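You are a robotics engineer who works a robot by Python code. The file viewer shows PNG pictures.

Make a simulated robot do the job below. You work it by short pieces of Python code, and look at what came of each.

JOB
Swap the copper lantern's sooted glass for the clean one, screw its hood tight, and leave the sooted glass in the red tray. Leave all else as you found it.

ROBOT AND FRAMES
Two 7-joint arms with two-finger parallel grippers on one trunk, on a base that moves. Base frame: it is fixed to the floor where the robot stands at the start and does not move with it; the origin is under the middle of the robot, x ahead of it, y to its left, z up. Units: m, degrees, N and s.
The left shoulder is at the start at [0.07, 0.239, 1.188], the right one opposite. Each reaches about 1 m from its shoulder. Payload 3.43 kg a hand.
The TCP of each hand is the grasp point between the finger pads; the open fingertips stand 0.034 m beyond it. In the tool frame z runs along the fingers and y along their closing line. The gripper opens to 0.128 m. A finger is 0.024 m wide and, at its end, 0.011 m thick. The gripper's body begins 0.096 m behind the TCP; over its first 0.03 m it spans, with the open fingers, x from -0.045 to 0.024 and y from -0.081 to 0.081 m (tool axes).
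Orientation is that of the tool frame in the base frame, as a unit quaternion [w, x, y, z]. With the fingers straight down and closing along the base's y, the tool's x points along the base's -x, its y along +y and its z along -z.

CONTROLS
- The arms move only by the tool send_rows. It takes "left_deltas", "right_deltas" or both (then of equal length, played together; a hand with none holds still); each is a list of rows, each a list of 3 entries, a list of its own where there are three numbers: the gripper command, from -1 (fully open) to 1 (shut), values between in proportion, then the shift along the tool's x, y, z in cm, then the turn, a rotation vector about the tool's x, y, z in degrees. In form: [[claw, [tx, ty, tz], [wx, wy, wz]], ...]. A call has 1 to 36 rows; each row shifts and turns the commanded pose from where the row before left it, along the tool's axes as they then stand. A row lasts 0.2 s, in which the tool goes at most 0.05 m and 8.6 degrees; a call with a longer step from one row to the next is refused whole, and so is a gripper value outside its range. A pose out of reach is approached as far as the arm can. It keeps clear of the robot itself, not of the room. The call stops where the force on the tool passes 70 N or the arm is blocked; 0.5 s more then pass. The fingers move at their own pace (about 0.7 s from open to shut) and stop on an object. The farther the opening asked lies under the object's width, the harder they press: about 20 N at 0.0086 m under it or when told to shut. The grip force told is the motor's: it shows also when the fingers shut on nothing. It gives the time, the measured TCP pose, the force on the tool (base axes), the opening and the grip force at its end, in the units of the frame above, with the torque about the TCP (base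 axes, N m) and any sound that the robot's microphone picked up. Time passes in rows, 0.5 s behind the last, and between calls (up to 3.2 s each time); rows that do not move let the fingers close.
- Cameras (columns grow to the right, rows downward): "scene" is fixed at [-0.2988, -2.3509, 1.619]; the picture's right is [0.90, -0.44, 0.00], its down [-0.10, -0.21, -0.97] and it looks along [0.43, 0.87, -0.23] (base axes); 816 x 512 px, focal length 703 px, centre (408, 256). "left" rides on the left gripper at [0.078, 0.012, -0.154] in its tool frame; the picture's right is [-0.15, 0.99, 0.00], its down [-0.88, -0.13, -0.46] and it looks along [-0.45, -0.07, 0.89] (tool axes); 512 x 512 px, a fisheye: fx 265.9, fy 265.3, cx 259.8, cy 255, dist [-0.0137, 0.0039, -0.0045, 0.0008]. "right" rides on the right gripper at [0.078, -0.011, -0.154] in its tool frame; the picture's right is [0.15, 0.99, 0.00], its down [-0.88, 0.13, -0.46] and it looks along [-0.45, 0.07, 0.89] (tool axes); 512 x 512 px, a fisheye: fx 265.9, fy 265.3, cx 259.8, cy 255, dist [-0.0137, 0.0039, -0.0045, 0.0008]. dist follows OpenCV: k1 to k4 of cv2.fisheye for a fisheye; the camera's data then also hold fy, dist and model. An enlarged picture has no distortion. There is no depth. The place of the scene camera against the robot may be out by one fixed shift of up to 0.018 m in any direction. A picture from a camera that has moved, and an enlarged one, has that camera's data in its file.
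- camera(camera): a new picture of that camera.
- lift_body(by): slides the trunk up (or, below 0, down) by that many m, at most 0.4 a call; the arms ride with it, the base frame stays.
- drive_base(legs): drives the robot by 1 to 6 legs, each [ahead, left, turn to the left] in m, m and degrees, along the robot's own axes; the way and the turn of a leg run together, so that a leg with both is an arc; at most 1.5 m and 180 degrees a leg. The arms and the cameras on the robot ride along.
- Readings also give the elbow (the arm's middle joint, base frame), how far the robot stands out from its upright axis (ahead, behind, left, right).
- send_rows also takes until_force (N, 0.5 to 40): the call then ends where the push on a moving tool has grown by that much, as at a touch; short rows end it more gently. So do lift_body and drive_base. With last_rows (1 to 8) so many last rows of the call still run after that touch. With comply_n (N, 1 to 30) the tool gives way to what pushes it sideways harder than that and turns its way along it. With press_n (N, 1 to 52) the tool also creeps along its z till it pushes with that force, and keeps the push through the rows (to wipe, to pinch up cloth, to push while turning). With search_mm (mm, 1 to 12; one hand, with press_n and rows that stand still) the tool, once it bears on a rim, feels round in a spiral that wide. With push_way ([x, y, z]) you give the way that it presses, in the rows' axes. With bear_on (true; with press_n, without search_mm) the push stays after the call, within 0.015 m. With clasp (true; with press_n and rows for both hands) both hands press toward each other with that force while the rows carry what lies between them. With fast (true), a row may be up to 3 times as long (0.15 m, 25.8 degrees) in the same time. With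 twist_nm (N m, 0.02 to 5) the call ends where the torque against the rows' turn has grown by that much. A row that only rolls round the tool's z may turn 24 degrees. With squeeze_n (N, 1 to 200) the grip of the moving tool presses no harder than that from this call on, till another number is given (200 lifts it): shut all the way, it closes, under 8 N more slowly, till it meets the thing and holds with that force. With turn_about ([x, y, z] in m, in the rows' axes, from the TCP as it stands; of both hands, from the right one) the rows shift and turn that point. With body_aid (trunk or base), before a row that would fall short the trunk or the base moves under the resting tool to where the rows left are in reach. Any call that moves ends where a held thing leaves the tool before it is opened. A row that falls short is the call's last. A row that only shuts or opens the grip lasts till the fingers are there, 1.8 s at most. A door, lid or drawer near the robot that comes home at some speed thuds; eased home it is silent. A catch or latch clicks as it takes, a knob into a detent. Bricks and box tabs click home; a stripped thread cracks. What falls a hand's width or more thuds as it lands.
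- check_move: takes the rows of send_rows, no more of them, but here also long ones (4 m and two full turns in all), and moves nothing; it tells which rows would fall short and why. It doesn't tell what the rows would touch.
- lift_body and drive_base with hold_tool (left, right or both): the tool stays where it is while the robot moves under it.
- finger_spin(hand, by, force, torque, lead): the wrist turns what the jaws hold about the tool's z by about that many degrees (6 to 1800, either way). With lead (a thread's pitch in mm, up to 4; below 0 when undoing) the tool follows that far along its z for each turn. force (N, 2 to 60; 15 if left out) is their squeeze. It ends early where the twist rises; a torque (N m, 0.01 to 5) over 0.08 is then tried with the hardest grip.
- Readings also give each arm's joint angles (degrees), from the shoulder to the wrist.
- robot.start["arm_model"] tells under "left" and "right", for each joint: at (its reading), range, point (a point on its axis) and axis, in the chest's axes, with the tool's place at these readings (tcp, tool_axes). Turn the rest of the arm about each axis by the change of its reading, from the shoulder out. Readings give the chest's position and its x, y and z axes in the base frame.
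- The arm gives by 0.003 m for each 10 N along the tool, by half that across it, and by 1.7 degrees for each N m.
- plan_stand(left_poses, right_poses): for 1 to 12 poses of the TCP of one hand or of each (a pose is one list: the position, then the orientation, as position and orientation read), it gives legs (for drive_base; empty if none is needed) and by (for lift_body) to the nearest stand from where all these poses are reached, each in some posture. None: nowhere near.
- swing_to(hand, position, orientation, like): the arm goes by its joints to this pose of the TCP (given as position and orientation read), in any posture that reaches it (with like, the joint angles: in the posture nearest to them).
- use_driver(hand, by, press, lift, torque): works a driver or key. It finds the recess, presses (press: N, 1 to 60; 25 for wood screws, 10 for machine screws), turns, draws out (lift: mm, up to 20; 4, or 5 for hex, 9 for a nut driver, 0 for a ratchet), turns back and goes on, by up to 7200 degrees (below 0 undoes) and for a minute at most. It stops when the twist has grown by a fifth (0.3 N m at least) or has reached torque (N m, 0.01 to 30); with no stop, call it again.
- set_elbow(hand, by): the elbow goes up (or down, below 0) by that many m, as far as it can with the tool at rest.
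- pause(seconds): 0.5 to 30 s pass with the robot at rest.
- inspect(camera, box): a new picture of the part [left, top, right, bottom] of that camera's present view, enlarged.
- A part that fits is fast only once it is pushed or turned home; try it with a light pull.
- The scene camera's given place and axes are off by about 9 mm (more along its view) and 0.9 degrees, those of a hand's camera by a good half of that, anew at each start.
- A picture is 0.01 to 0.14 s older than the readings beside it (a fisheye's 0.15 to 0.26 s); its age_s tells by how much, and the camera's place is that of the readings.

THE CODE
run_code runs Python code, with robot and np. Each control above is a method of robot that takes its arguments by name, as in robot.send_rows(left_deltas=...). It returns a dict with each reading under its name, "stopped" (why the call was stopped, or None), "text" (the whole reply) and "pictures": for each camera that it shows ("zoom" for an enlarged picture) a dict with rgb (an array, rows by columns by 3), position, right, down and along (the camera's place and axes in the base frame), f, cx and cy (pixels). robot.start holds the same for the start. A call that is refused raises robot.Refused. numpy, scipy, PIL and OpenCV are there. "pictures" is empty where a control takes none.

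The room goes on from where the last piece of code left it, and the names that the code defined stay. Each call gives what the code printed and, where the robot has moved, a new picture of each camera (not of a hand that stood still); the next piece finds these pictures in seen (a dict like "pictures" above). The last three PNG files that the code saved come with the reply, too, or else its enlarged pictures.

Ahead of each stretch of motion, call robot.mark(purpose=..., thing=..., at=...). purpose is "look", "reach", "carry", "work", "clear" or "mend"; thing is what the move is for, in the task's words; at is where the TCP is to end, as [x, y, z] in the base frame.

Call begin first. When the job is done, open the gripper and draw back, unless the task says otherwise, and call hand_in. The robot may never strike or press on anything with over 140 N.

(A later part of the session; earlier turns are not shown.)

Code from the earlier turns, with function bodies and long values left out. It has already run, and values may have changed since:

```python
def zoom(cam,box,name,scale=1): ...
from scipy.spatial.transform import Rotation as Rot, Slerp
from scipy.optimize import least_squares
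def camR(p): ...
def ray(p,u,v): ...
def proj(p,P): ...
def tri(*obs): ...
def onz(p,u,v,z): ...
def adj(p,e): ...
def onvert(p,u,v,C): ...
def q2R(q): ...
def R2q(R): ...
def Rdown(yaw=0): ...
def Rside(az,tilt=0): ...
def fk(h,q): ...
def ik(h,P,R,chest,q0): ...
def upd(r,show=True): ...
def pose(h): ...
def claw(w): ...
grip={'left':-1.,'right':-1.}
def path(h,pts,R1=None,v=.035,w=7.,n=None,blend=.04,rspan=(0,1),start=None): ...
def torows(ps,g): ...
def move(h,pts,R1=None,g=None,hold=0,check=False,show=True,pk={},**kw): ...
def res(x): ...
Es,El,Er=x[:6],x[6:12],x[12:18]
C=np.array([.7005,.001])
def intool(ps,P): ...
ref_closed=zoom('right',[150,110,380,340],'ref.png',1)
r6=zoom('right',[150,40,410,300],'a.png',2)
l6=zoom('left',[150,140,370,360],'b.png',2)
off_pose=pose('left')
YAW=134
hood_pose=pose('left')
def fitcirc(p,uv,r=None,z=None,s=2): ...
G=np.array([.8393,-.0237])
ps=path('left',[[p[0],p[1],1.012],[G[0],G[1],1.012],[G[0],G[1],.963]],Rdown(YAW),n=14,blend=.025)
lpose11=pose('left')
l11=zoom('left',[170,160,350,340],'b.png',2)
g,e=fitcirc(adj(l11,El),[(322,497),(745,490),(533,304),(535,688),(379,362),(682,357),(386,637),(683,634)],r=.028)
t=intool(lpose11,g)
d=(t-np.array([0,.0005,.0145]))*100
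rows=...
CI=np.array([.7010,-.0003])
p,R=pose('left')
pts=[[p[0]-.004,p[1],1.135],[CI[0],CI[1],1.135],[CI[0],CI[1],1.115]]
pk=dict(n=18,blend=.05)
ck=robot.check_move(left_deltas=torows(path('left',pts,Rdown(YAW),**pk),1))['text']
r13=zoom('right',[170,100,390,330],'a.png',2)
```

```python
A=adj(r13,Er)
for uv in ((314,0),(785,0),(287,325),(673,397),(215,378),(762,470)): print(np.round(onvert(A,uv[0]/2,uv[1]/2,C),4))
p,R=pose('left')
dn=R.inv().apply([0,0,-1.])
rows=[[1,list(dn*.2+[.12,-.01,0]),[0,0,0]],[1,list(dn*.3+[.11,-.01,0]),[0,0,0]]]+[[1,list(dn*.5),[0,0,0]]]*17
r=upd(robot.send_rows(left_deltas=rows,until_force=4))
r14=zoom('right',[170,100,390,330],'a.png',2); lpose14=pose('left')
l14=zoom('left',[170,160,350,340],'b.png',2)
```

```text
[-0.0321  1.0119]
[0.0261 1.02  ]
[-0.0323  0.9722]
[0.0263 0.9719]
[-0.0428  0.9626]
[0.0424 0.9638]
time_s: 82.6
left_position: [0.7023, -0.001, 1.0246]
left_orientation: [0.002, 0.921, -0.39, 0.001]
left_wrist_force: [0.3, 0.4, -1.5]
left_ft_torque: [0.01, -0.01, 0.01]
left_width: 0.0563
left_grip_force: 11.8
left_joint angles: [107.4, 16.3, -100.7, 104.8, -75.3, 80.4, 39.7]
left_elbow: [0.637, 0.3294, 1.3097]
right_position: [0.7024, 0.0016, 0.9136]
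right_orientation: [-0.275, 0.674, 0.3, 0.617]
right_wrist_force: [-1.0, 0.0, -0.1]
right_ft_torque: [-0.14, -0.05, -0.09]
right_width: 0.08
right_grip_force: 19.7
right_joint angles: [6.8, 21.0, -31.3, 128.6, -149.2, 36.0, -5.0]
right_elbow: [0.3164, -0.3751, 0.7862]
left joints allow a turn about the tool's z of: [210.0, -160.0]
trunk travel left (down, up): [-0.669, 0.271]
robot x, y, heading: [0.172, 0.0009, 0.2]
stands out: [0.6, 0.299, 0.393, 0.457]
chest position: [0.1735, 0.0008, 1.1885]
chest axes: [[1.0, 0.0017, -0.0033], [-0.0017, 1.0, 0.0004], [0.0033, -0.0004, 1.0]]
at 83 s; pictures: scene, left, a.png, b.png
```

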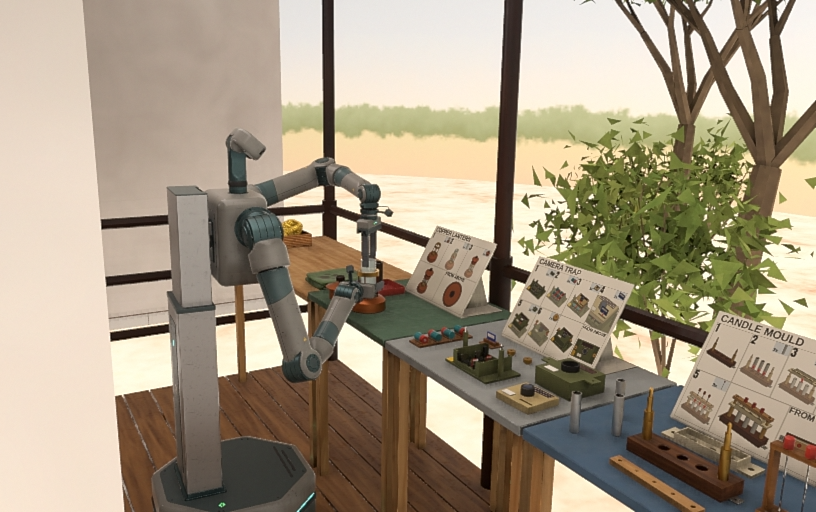

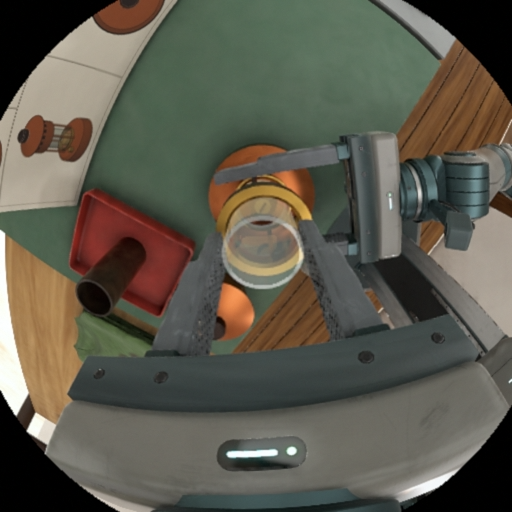

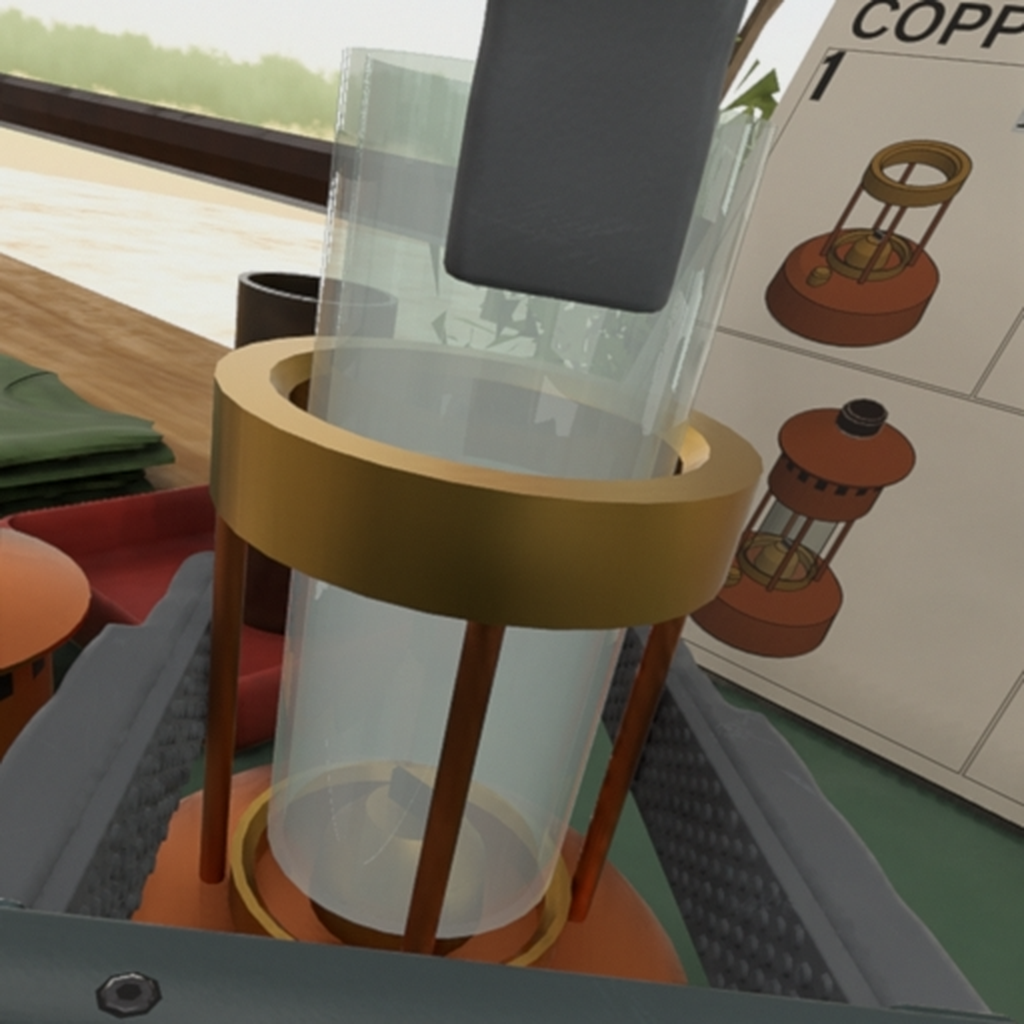

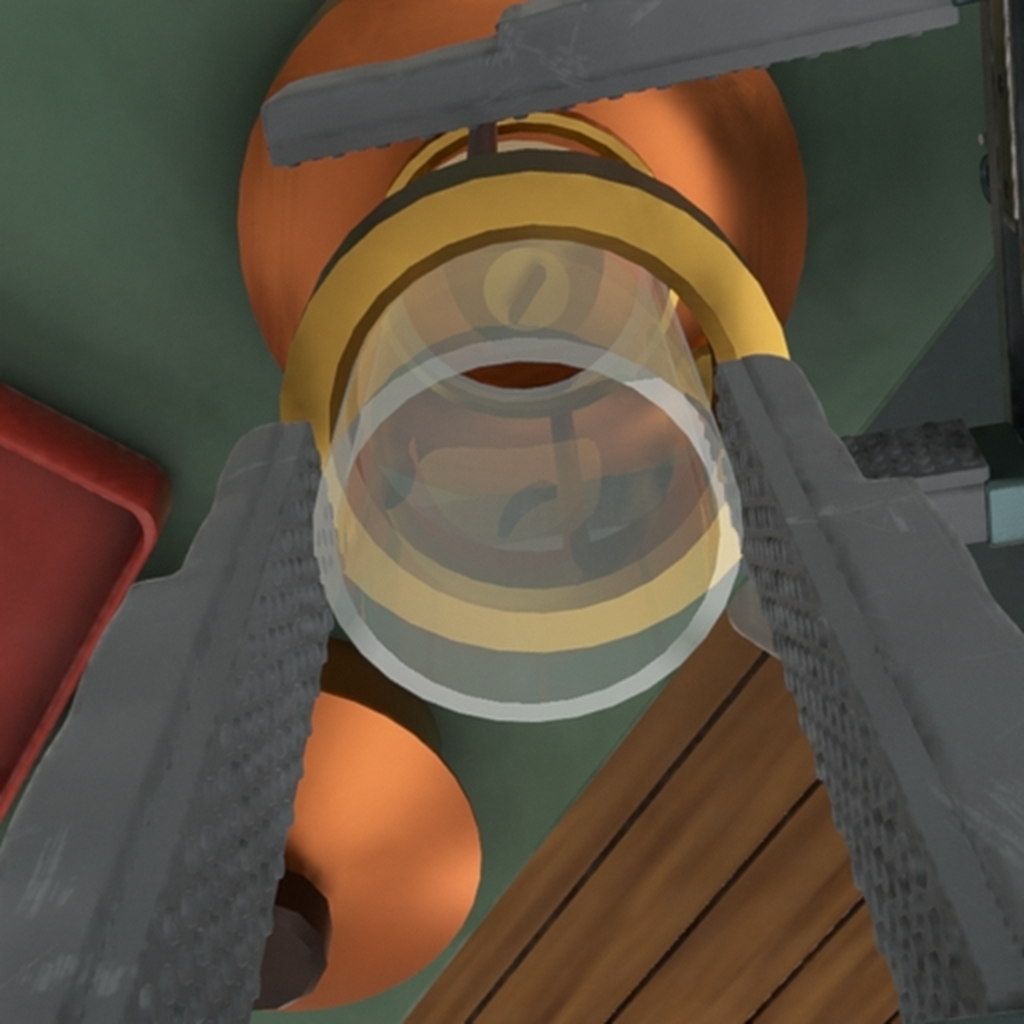

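```python
rows=[[1,[-.05,.05,.3],[0,0,0]]]*2+[[1,[0,0,.3],[0,0,0]]]*3+[[1,[0,0,.15],[0,0,0]]]*7
r=upd(robot.send_rows(left_deltas=rows,until_force=3.5))
r15=zoom('right',[170,100,390,330],'a.png',2); lpose15=pose('left')
l15=zoom('left',[170,160,350,340],'b.png',2)
```

```text
time_s: 84.6
left_position: [0.7023, -0.0017, 1.0087]
left_orientation: [0.002, 0.921, -0.39, 0.001]
left_wrist_force: [0.0, 0.6, -0.2]
left_ft_torque: [0.01, -0.02, -0.02]
left_width: 0.0563
left_grip_force: 11.8
left_joint angles: [106.9, 16.0, -102.2, 105.2, -76.2, 78.7, 40.1]
left_elbow: [0.6432, 0.3278, 1.3029]
right_position: [0.7024, 0.0016, 0.9137]
right_orientation: [-0.275, 0.674, 0.3, 0.617]
right_wrist_force: [-1.4, 1.4, -0.1]
right_ft_torque: [-0.04, -0.05, -0.54]
right_width: 0.08
right_grip_force: 19.5
right_joint angles: [6.9, 21.0, -31.3, 128.6, -149.2, 36.1, -4.9]
right_elbow: [0.3164, -0.3751, 0.7862]
left joints allow a turn about the tool's z of: [210.0, -160.0]
trunk travel left (down, up): [-0.669, 0.271]
robot x, y, heading: [0.172, 0.0009, 0.2]
stands out: [0.599, 0.299, 0.392, 0.457]
chest position: [0.1734, 0.0009, 1.1879]
chest axes: [[1.0, 0.0017, -0.0032], [-0.0017, 1.0, 0.0004], [0.0032, -0.0004, 1.0]]
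stopped in row 8 (left hand): the force on the tool changed by as much as was asked; the commanded pose now lies on the row's line, as far along as the tool got
at 85 s; pictures: scene, left, a.png, b.png
```

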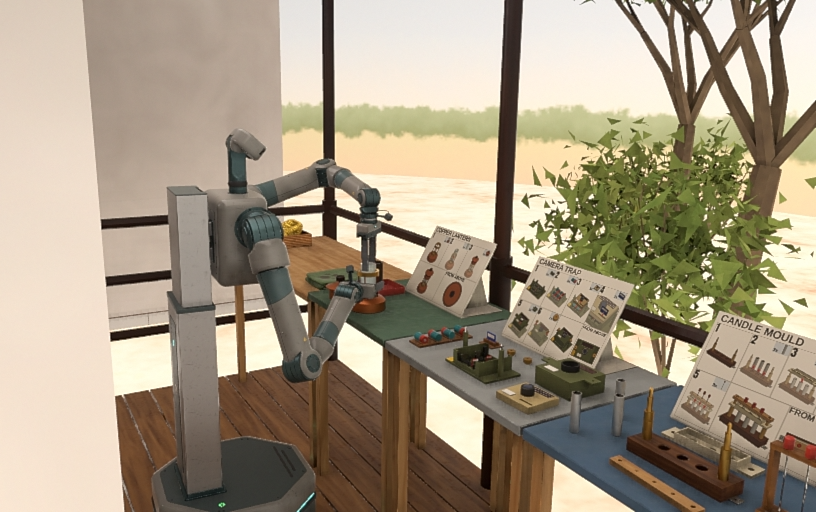

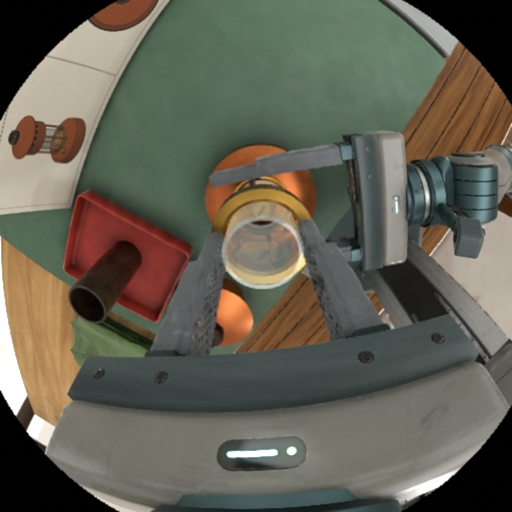

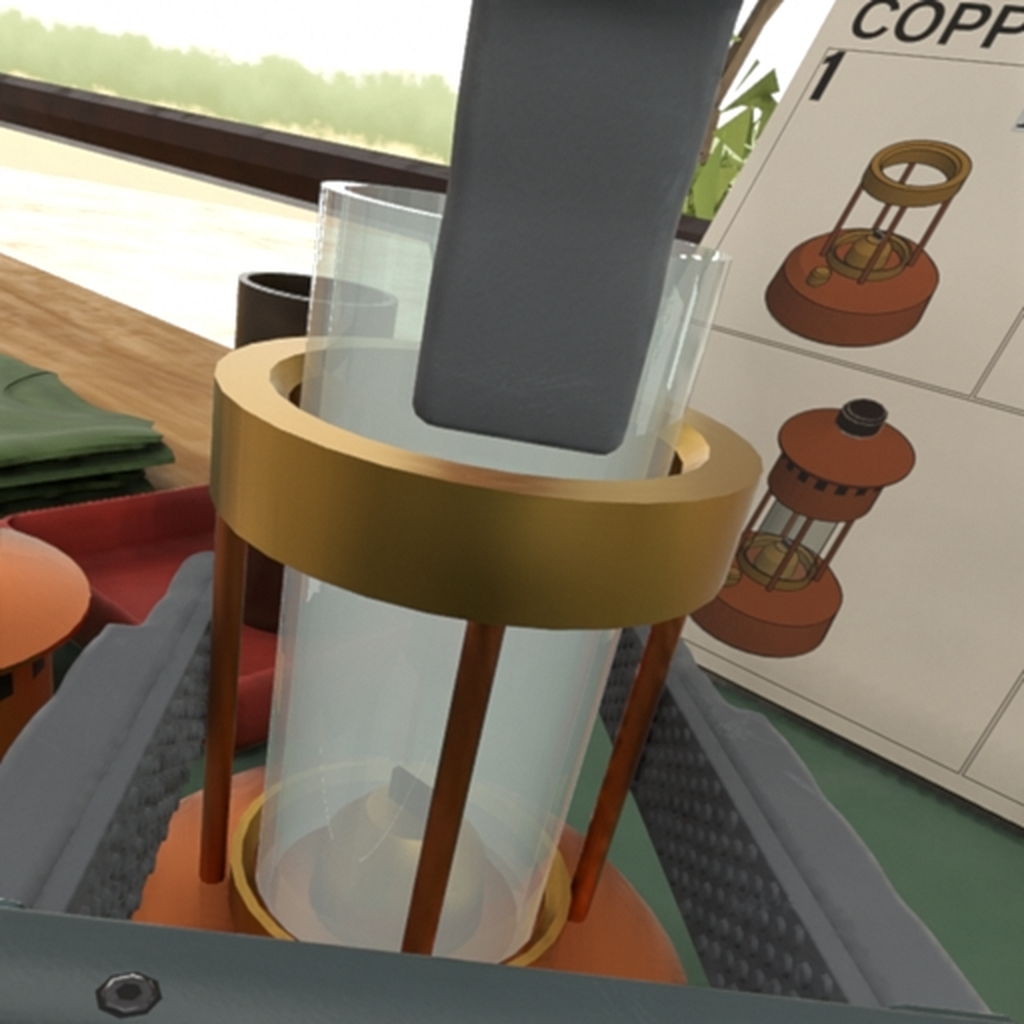

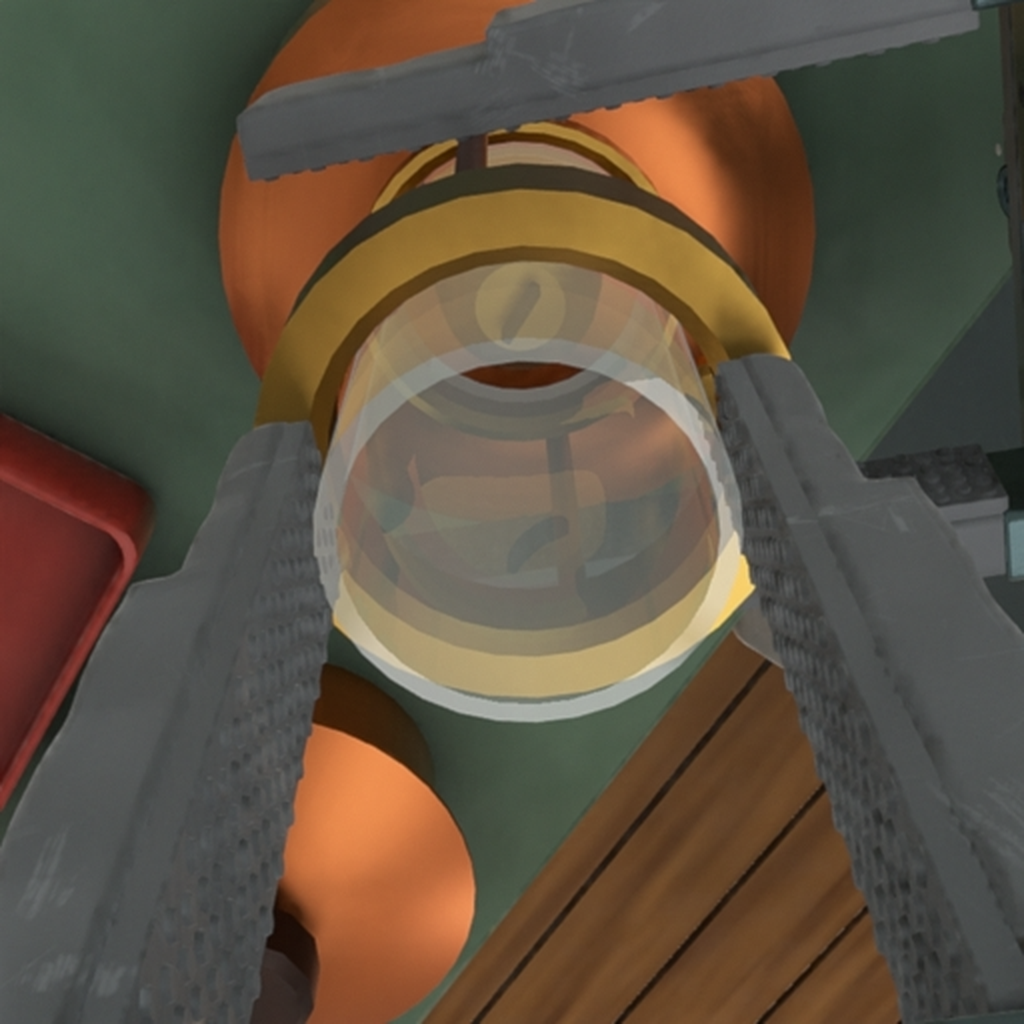

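```python
HP=hood_pose[0]
robot.mark(purpose='reach',thing="lantern's hood",at=list(HP))
p,R=pose('left')
n=16
ps=path('left',[[p[0],p[1],1.06],[.675,.11,1.06],[HP[0],HP[1],.995],[HP[0],HP[1],HP[2]+.005]],Rdown(YAW),n=n,blend=.028)
gs=np.interp(np.arange(n),[0,7,11],[claw(.076),claw(.076),claw(.056)])
rows=[[claw(.068),[0,0,0],[0,0,0]]]+[[claw(.076),[0,0,0],[0,0,0]]]+torows(ps,gs)
r=upd(robot.send_rows(left_deltas=rows)); grip['left']=claw(.056)
r16=zoom('right',[170,100,390,330],'a.png',2); lpose16=pose('left')
l16=zoom('left',[150,140,370,360],'b.png',2)
```

```text
time_s: 89.4
left_position: [0.6557, 0.1789, 0.9246]
left_orientation: [-0.001, 0.921, -0.39, 0.0]
left_wrist_force: [-0.6, -0.3, -0.1]
left_ft_torque: [0.02, 0.0, -0.01]
left_width: 0.0564
left_grip_force: 0.1
left_joint angles: [100.9, 41.1, -108.4, 125.1, -89.9, 76.3, 36.6]
left_elbow: [0.5792, 0.5005, 1.2427]
right_position: [0.7024, 0.0018, 0.9136]
right_orientation: [-0.275, 0.674, 0.3, 0.617]
right_wrist_force: [-1.0, -2.0, 0.6]
right_ft_torque: [0.01, 0.02, 0.11]
right_width: 0.08
right_grip_force: 20.4
right_joint angles: [6.9, 21.0, -31.3, 128.6, -149.2, 36.1, -4.9]
right_elbow: [0.3173, -0.3753, 0.7838]
left joints allow a turn about the tool's z of: [200.0, -130.0]
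trunk travel left (down, up): [-0.669, 0.271]
robot x, y, heading: [0.172, 0.0009, 0.2]
stands out: [0.594, 0.299, 0.576, 0.456]
chest position: [0.1711, 0.0003, 1.1865]
chest axes: [[1.0, 0.0017, -0.003], [-0.0017, 1.0, -0.0002], [0.003, 0.0002, 1.0]]
at 89 s; pictures: scene, left, a.png, b.png
```

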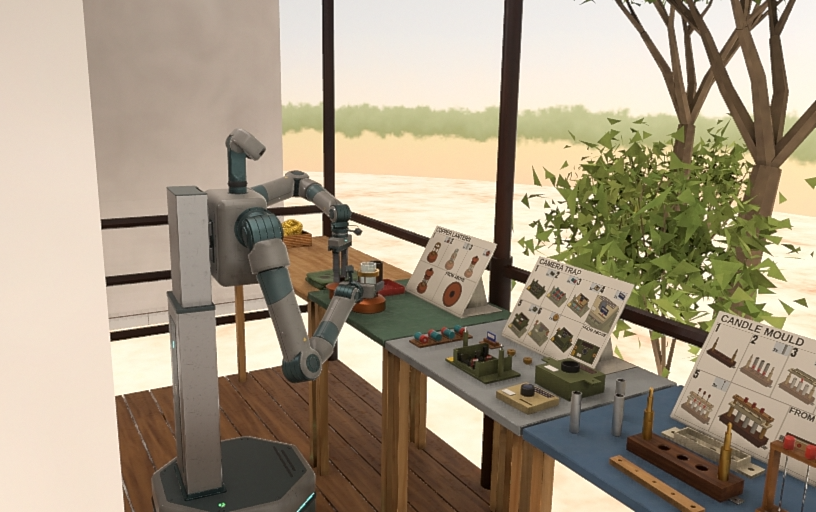

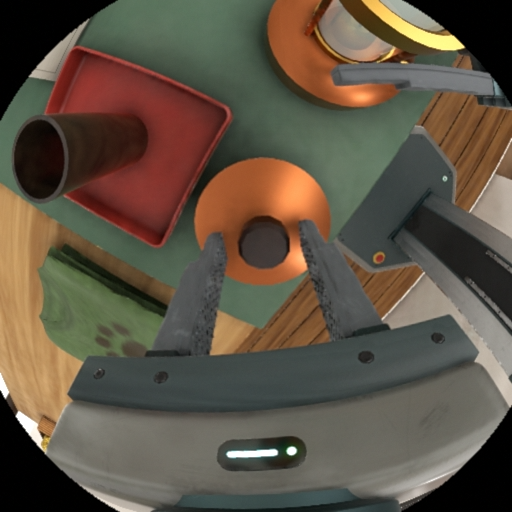

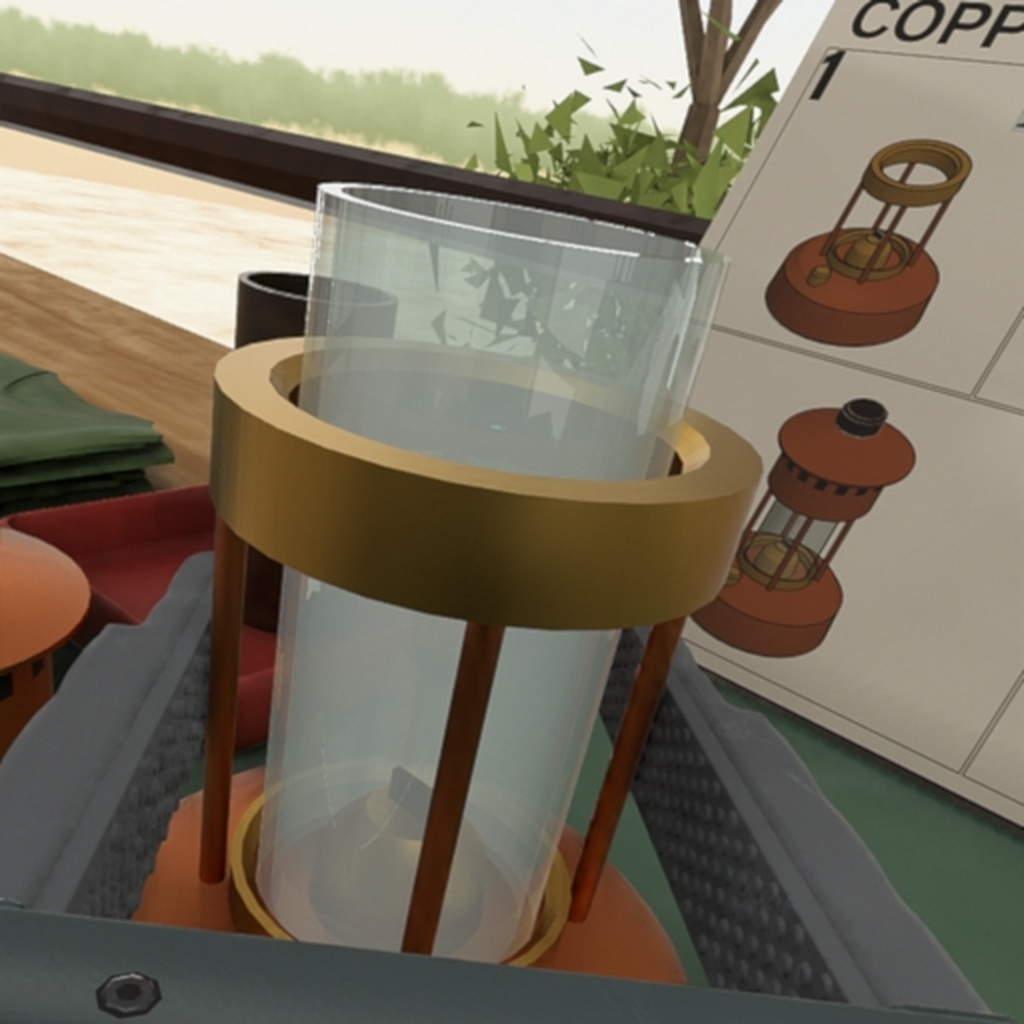

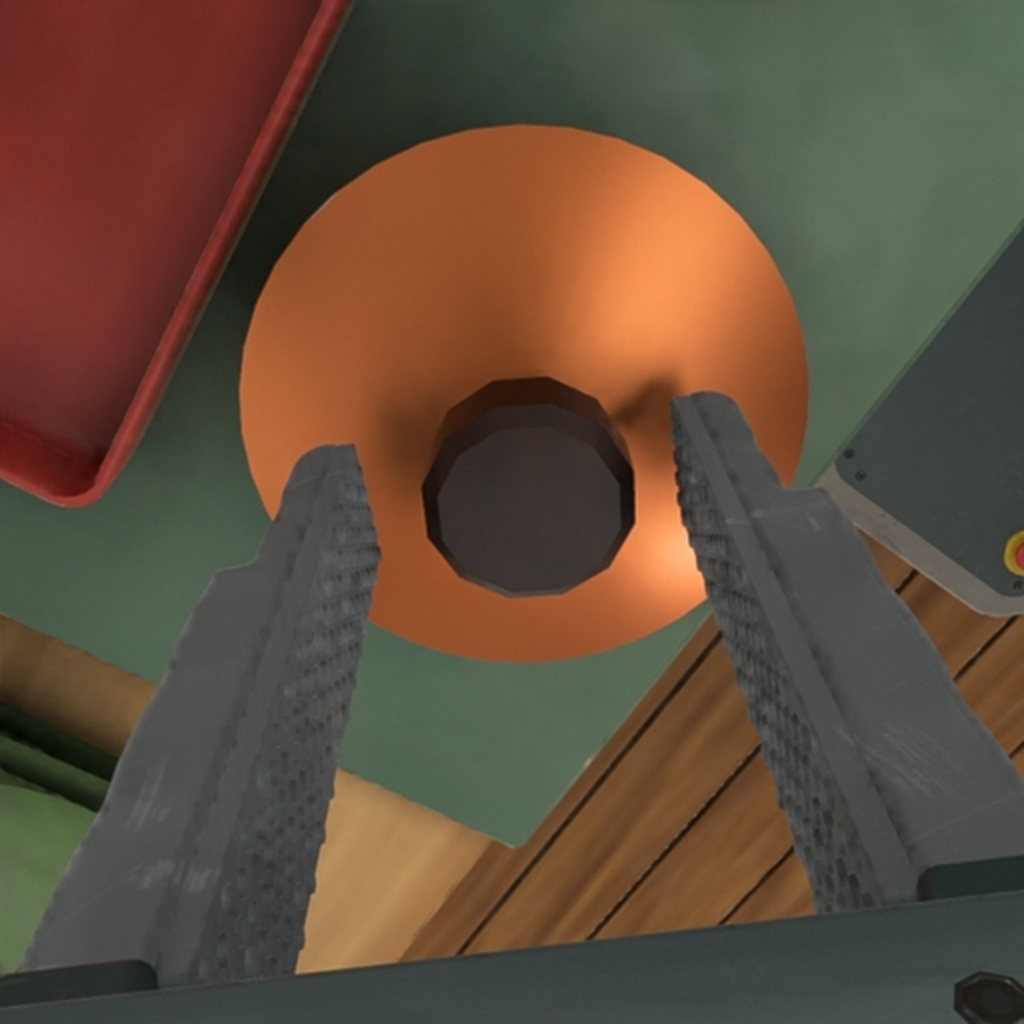

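```python
a,_=fitcirc(adj(l16,El),[(239,392),(808,385),(524,124),(526,662)],r=.058)
b,_=fitcirc(adj(l6,El),[(231,408),(809,400),(520,135),(523,678)],r=.058)
ta,tb=intool(lpose16,a),intool(off_pose,b); print(ta,tb)
d=(ta-tb)*100; d[2]+=.05; print(d)
assert np.abs(d[:2]).max()<.4 and .2<d[2]<.8
rows=[[claw(.05),list(d*.45),[0,0,0]],[claw(.045),list(d*.4),[0,0,0]],[claw(.041),list(d*.15),[0,0,0]],[1,[0,0,0],[0,0,0]],[1,[0,0,0],[0,0,0]]]
r=upd(robot.send_rows(left_deltas=rows,squeeze_n=200),False); grip['left']=1
print(r['left_position'],r['left_width'],r['left_grip_force'],r['left_wrist_force'])
if .034<r['left_width']<.039 and r['left_grip_force']>15:
    p,R=pose('left'); CH=np.array([.7012,-.0005])
    robot.mark(purpose='carry',thing="lantern's hood, back onto the lantern",at=[CH[0],CH[1],1.064])
    pts=[[p[0],p[1],1.03],[.667,.14,1.128],[CH[0],CH[1],1.135],[CH[0],CH[1],1.083]]
    r=move('left',pts,Rdown(YAW),g=1,pk=dict(n=20,blend=.035))
r17=zoom('right',[150,40,410,300],'a.png',2); lpose17=pose('left')
l17=zoom('left',[150,140,370,360],'b.png',2)
s17=zoom('scene',[335,225,405,295],'c.png',1.5)
```

```text
[-0.0002  0.      0.0628] [ 0.0002 -0.0006  0.0598]
[-0.0399  0.0658  0.3514]
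[0.6561, 0.1798, 0.9232] 0.037 20.2 [0.6, 0.2, 1.7]
time_s: 95.3
left_position: [0.6989, -0.0015, 1.0809]
left_orientation: [-0.003, 0.921, -0.39, -0.001]
left_wrist_force: [-0.2, 0.3, -0.7]
left_ft_torque: [0.02, -0.01, 0.07]
left_width: 0.037
left_grip_force: 20.1
left_joint angles: [113.2, 15.9, -99.2, 102.8, -68.9, 83.2, 37.7]
left_elbow: [0.6312, 0.3262, 1.3487]
right_position: [0.7024, 0.002, 0.9137]
right_orientation: [-0.275, 0.674, 0.3, 0.617]
right_wrist_force: [-2.0, -0.1, 0.7]
right_ft_torque: [-0.02, 0.04, 0.35]
right_width: 0.08
right_grip_force: 19.6
right_joint angles: [6.9, 20.9, -31.3, 128.7, -149.3, 36.2, -4.9]
right_elbow: [0.3162, -0.3769, 0.7896]
left joints allow a turn about the tool's z of: [210.0, -170.0]
trunk travel left (down, up): [-0.669, 0.271]
robot x, y, heading: [0.172, 0.0009, 0.2]
stands out: [0.596, 0.299, 0.389, 0.456]
chest position: [0.1713, -0.0002, 1.1862]
chest axes: [[1.0, 0.0017, -0.0032], [-0.0017, 1.0, 0.0002], [0.0032, -0.0002, 1.0]]
at 95 s; pictures: scene, left, a.png, b.png, c.png
```

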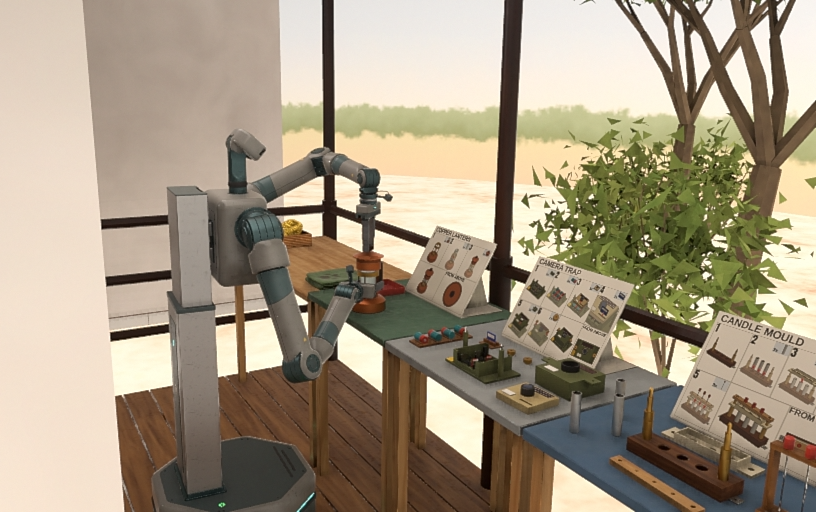

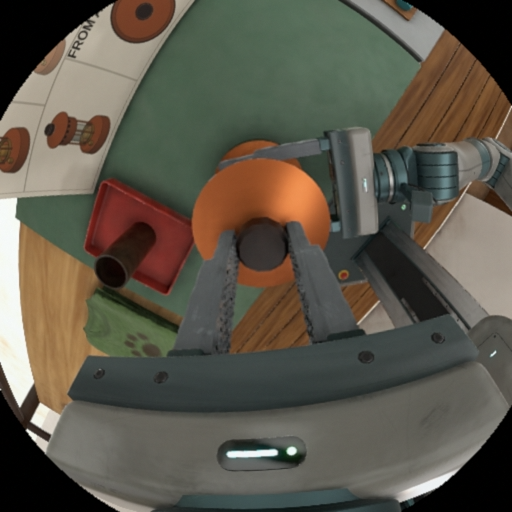

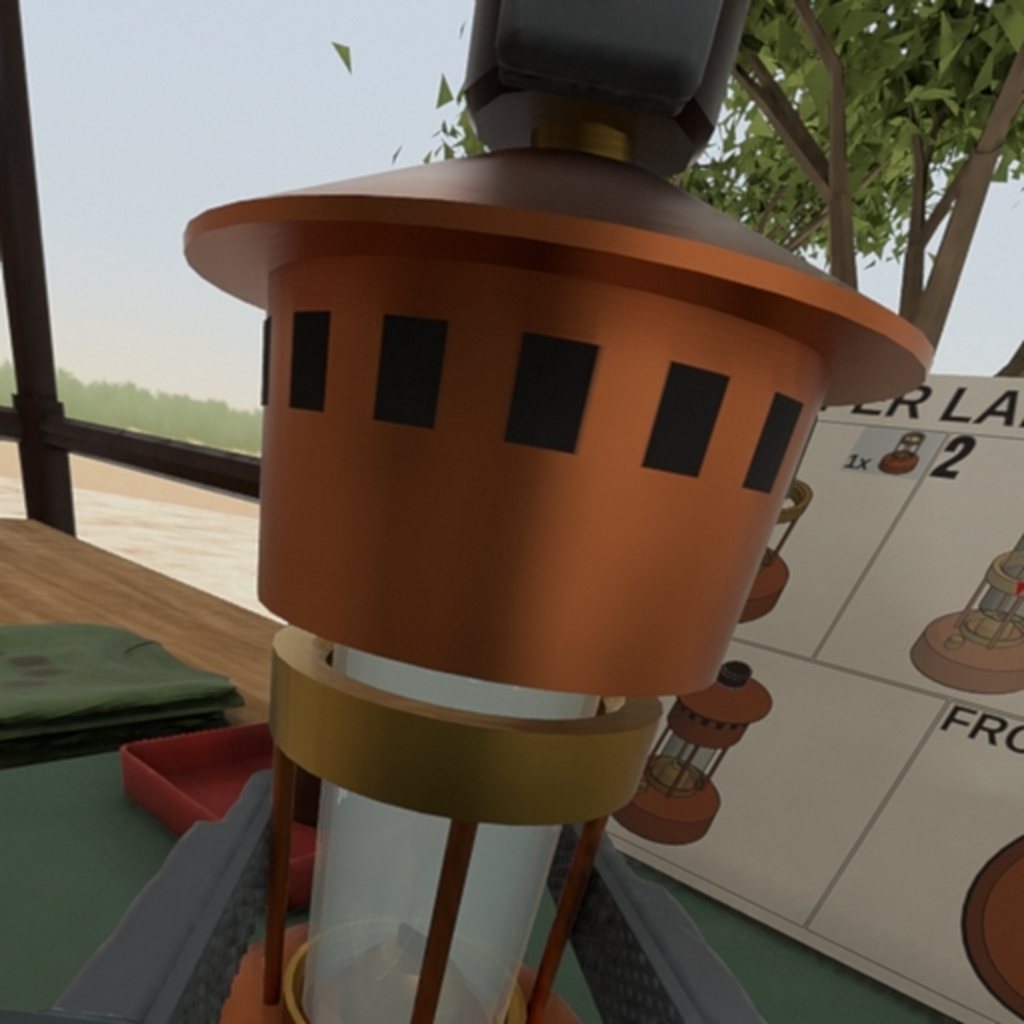

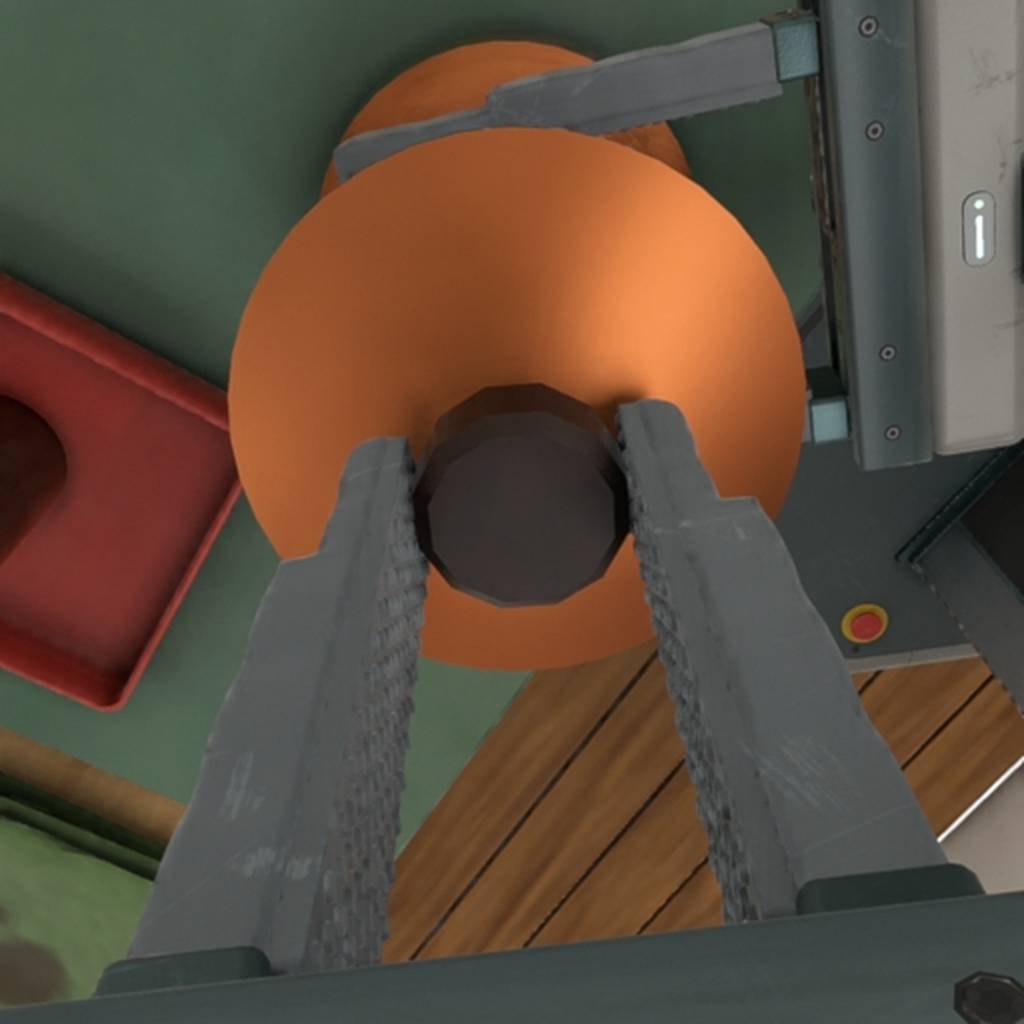

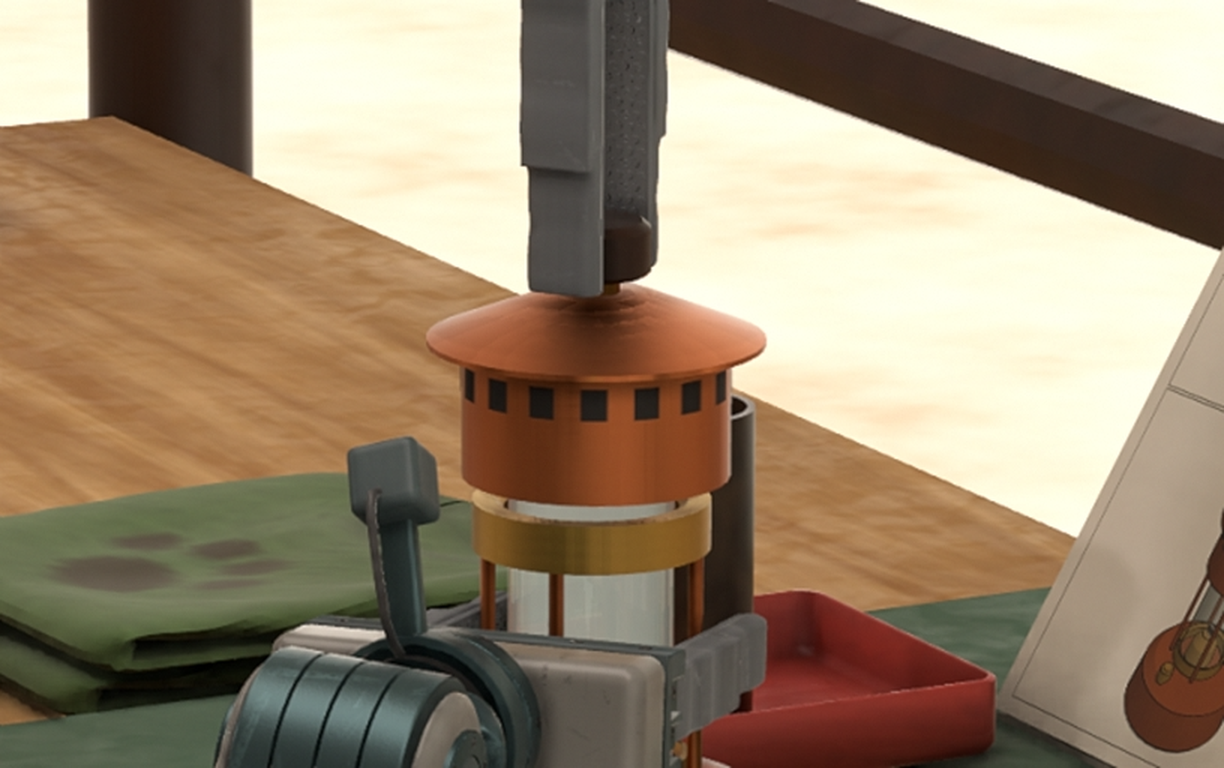

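```python
Vref=np.array([(140,57),(155,61),(152,114),(137,108),(181,68),(216,76),(210,133),(178,123),(258,85),(303,93),(292,151),(250,143),(350,101),(390,107),(375,162),(337,158),(426,111),(451,113),(435,165),(410,164)],float)
V17=np.array([(294,312),(331,311),(324,411),(290,407),(384,315),(449,319),(434,428),(374,420),(523,333),(599,345),(575,453),(505,440),(672,362),(729,376),(697,477),(642,466),(777,393),(802,402),(768,492),(743,488)],float)/2
V6=np.array([(304,421),(349,426),(341,516),(299,508),(408,437),(474,448),(459,540),(397,528),(543,461),(611,473),(589,564),(526,553),(669,485),(714,493),(686,577),(644,571),(748,501),(761,503),(731,578),(719,578)],float)/2
def ventpts(y,sh):
    Rr,hw,hh=sh; P=[]
    for k in range(-2,3):
        a=np.radians(222+22.5*k)+y[5]
        for s,zz in ((-1,hh),(1,hh),(1,-hh),(-1,-hh)): P.append([Rr*np.cos(a+s*hw),Rr*np.sin(a+s*hw),zz])
    return Rot.from_rotvec([y[3],y[4],0]).apply(P)+y[:3]
def samecam(p): return adj({**p,**{k:ref_closed[k] for k in('position','right','down','along')}},Er)
def f(z):
    sh=[.0465,z[18],z[19]]
    return np.concatenate([(proj(samecam(p),ventpts(z[6*i:6*i+6],sh))-V).ravel() for i,(p,V) in enumerate(((ref_closed,Vref),(r6,V6),(r17,V17)))])
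s_=least_squares(f,np.r_[np.tile([.7,0,.99,0,0,0],3),.09,.005],x_scale=.01); SH=[.0465,*s_.x[18:]]
print(np.abs(s_.fun).max(),SH)
for i in range(3):
    y=s_.x[6*i:6*i+6]; print(y[:3],np.degrees(y[3:]),'bottom',y[:3]+Rot.from_rotvec([y[3],y[4],0]).apply([0,0,-.034]))
Yref=s_.x[:6]
A=samecam(r17)
for uv in ((258,590),(726,668),(273,650),(661,706)): print(np.round(onvert(A,uv[0]/2,uv[1]/2,C),4))
A=samecam(r6)
for uv in ((246,660),(680,737)): print(np.round(onvert(A,uv[0]/2,uv[1]/2,C),4))
print(lpose17[1].as_matrix())
```

```text
1.661689888898195 [0.0465, np.float64(0.09564381414155657), np.float64(0.005432295042760228)]
[0.7013 0.0023 0.9872] [-0.1514 -0.005  -4.9821] bottom [0.7013 0.0023 0.9532]
[0.6999 0.002  0.9984] [ 0.0489  0.107  11.9369] bottom [0.6999 0.0021 0.9644]
[ 0.7009 -0.0005  1.011 ] [ 0.4051 -0.229   1.8838] bottom [ 0.701  -0.0002  0.977 ]
[-0.0469  0.9739]
[0.0515 0.9753]
[-0.0432  0.9622]
[0.0414 0.9654]
[-0.0491  0.959 ]
[0.0475 0.9597]
[[ 0.6959 -0.7181  0.0005]
 [-0.7181 -0.6959  0.0063]
 [-0.0042 -0.0047 -1.    ]]
at 95 s; pictures: none, as the robot has not moved
```

```python
p,R=pose('left')
R1=Rot.from_rotvec(np.radians([-.4,.12,0]))*R
ps=[(p,R),(p+[0,.0015,-.002],Rot.from_rotvec(np.radians([-.2,.06,0]))*R),(p+[0,.0029,-.004],R1)]
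for i in range(1,11): ps.append((p+[0,.0029,-.004-.002*i],R1))
r=upd(robot.send_rows(left_deltas=torows(ps,1),until_force=4))
r18=zoom('right',[150,40,410,300],'a.png',2); lpose18=pose('left')
s18=zoom('scene',[335,225,405,295],'c.png',1.5)
```

```text
time_s: 97.8
left_position: [0.699, 0.0004, 1.0643]
left_orientation: [0.001, 0.919, -0.394, 0.001]
left_wrist_force: [-1.5, -3.2, -2.1]
left_ft_torque: [0.03, -0.04, -0.01]
left_width: 0.037
left_grip_force: 20.4
left_joint angles: [111.8, 16.6, -99.9, 104.2, -70.6, 81.7, 37.9]
left_elbow: [0.6342, 0.331, 1.3429]
right_position: [0.7023, 0.0018, 0.9137]
right_orientation: [-0.275, 0.674, 0.301, 0.617]
right_wrist_force: [0.1, 0.5, 0.5]
right_ft_torque: [-0.02, -0.04, 0.05]
right_width: 0.08
right_grip_force: 20.4
right_joint angles: [7.0, 21.0, -31.4, 128.7, -149.1, 36.2, -4.9]
right_elbow: [0.3185, -0.3794, 0.7857]
left joints allow a turn about the tool's z of: [210.0, -170.0]
trunk travel left (down, up): [-0.668, 0.272]
robot x, y, heading: [0.172, 0.0009, 0.2]
stands out: [0.595, 0.299, 0.395, 0.457]
chest position: [0.1737, -0.0015, 1.1878]
chest axes: [[1.0, 0.0016, -0.0032], [-0.0016, 1.0, 0.0006], [0.0032, -0.0006, 1.0]]
stopped in row 10 (left hand): the force on the tool changed by as much as was asked; the commanded pose now lies on the row's line, as far along as the tool got
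at 98 s; pictures: scene, left, a.png, c.png
```

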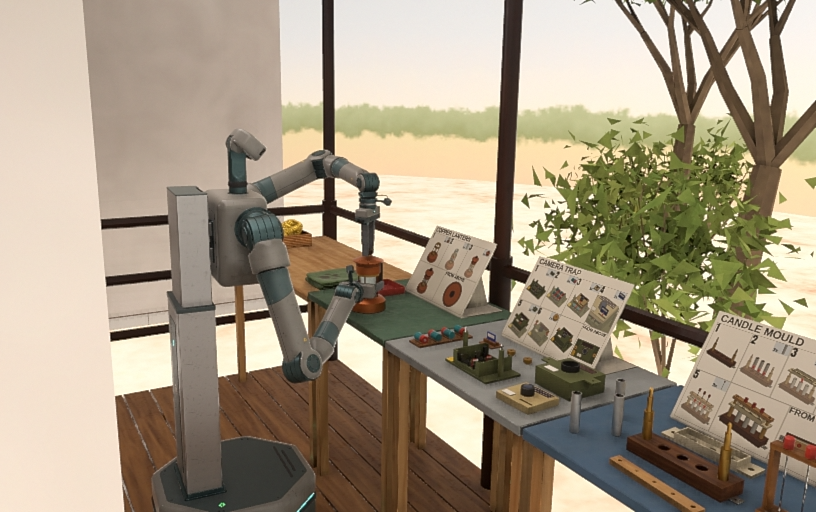

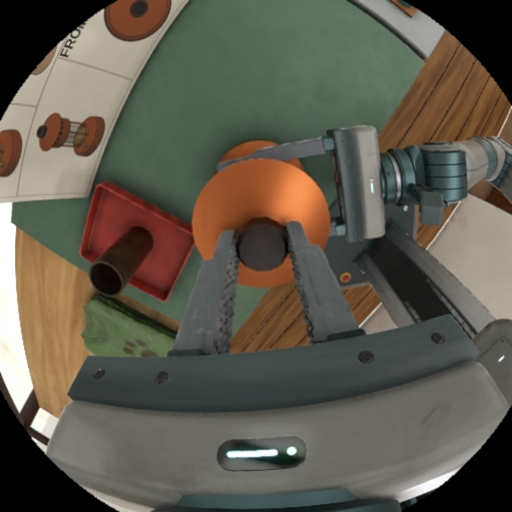

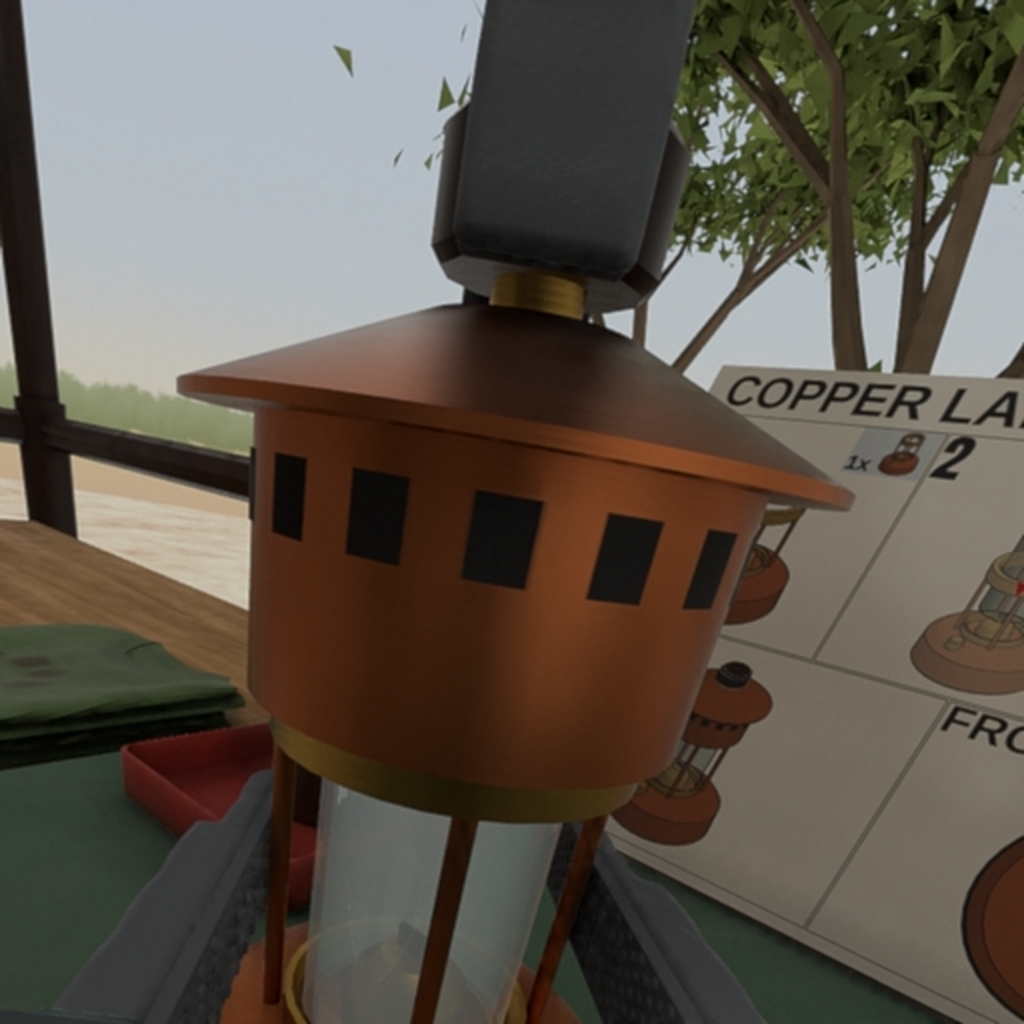

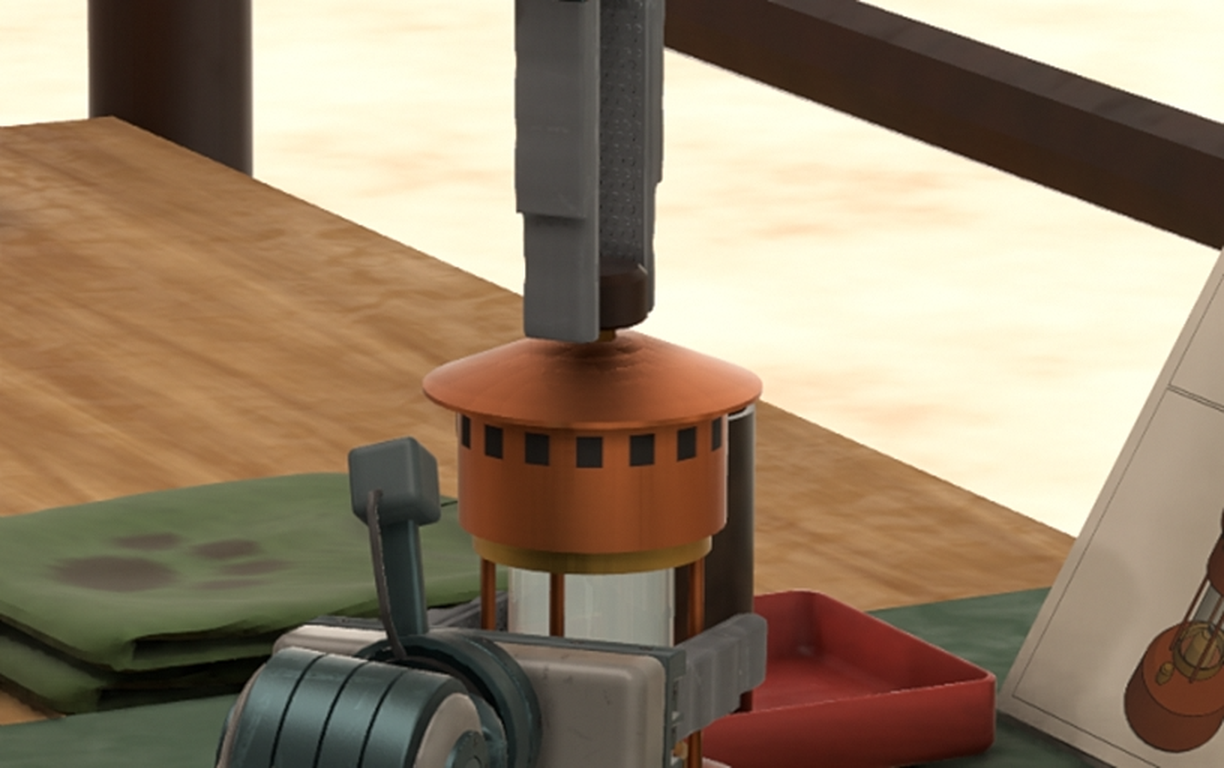

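```python
def fitvent(p,V):
    s=least_squares(lambda y:(proj(samecam(p),ventpts(y,SH))-V).ravel(),[.7,0,.99,0,0,0],x_scale=.01); y=s.x
    print('d mm',((y[:3]-Yref[:3])*1000).round(2),'deg',np.degrees(y[3:]-Yref[3:]).round(2),np.abs(s.fun).max().round(2))
fitvent(r18,np.array([(276,454),(306,458),(302,541),(272,533),(353,468),(410,477),(400,564),(345,553),(476,490),(544,501),(525,589),(461,578),(609,513),(664,522),(638,604),(587,598),(710,531),(737,534),(710,609),(683,609)])/2)
robot.mark(purpose='work',thing="screw the lantern's hood tight",at=[.700,0,1.057])
r=upd(robot.finger_spin(hand='left',by=1080,force=20,torque=1.0,lead=3))
r19=zoom('right',[150,110,380,340],'a.png',2); lpose19=pose('left')
l19=zoom('left',[150,140,370,360],'b.png',2)
s19=zoom('scene',[340,245,420,320],'c.png',1.5)
```

```text
d mm [-0.82 -0.66  6.35] deg [-0.29  0.47  6.26] 0.76
time_s: 132.6
left_position: [0.7014, -0.0002, 1.0603]
left_orientation: [0.003, 0.828, -0.561, 0.003]
left_wrist_force: [-1.0, -0.7, 0.6]
left_mean force: [-0.38, -0.16, -0.17]
left_ft_torque: [0.02, -0.02, 0.0]
left_width: 0.0567
left_grip_force: 0.0
left_joint angles: [95.1, 16.5, -79.2, 104.3, -82.4, 100.1, 20.6]
left_elbow: [0.658, 0.3305, 1.2312]
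right_position: [0.7024, 0.002, 0.9138]
right_orientation: [-0.274, 0.674, 0.299, 0.617]
right_wrist_force: [0.6, -0.4, 0.0]
right_mean force: [-0.36, 0.49, 0.4]
right_ft_torque: [0.0, 0.07, 0.37]
right_width: 0.08
right_grip_force: 20.1
right_joint angles: [6.8, 20.8, -31.2, 128.7, -149.4, 36.3, -4.9]
right_elbow: [0.3175, -0.3763, 0.7879]
trunk travel left (down, up): [-0.668, 0.272]
robot x, y, heading: [0.172, 0.0009, 0.2]
stands out: [0.6, 0.299, 0.395, 0.455]
chest position: [0.174, -0.0012, 1.1879]
chest axes: [[1.0, 0.0018, -0.0034], [-0.0018, 1.0, 0.0003], [0.0034, -0.0003, 1.0]]
fingers rolled: 730.0
strokes: 7
stopped: it turns too hard, or the strokes slip, at about 0.44 N m
at 133 s; pictures: scene, left, a.png, b.png, c.png
```

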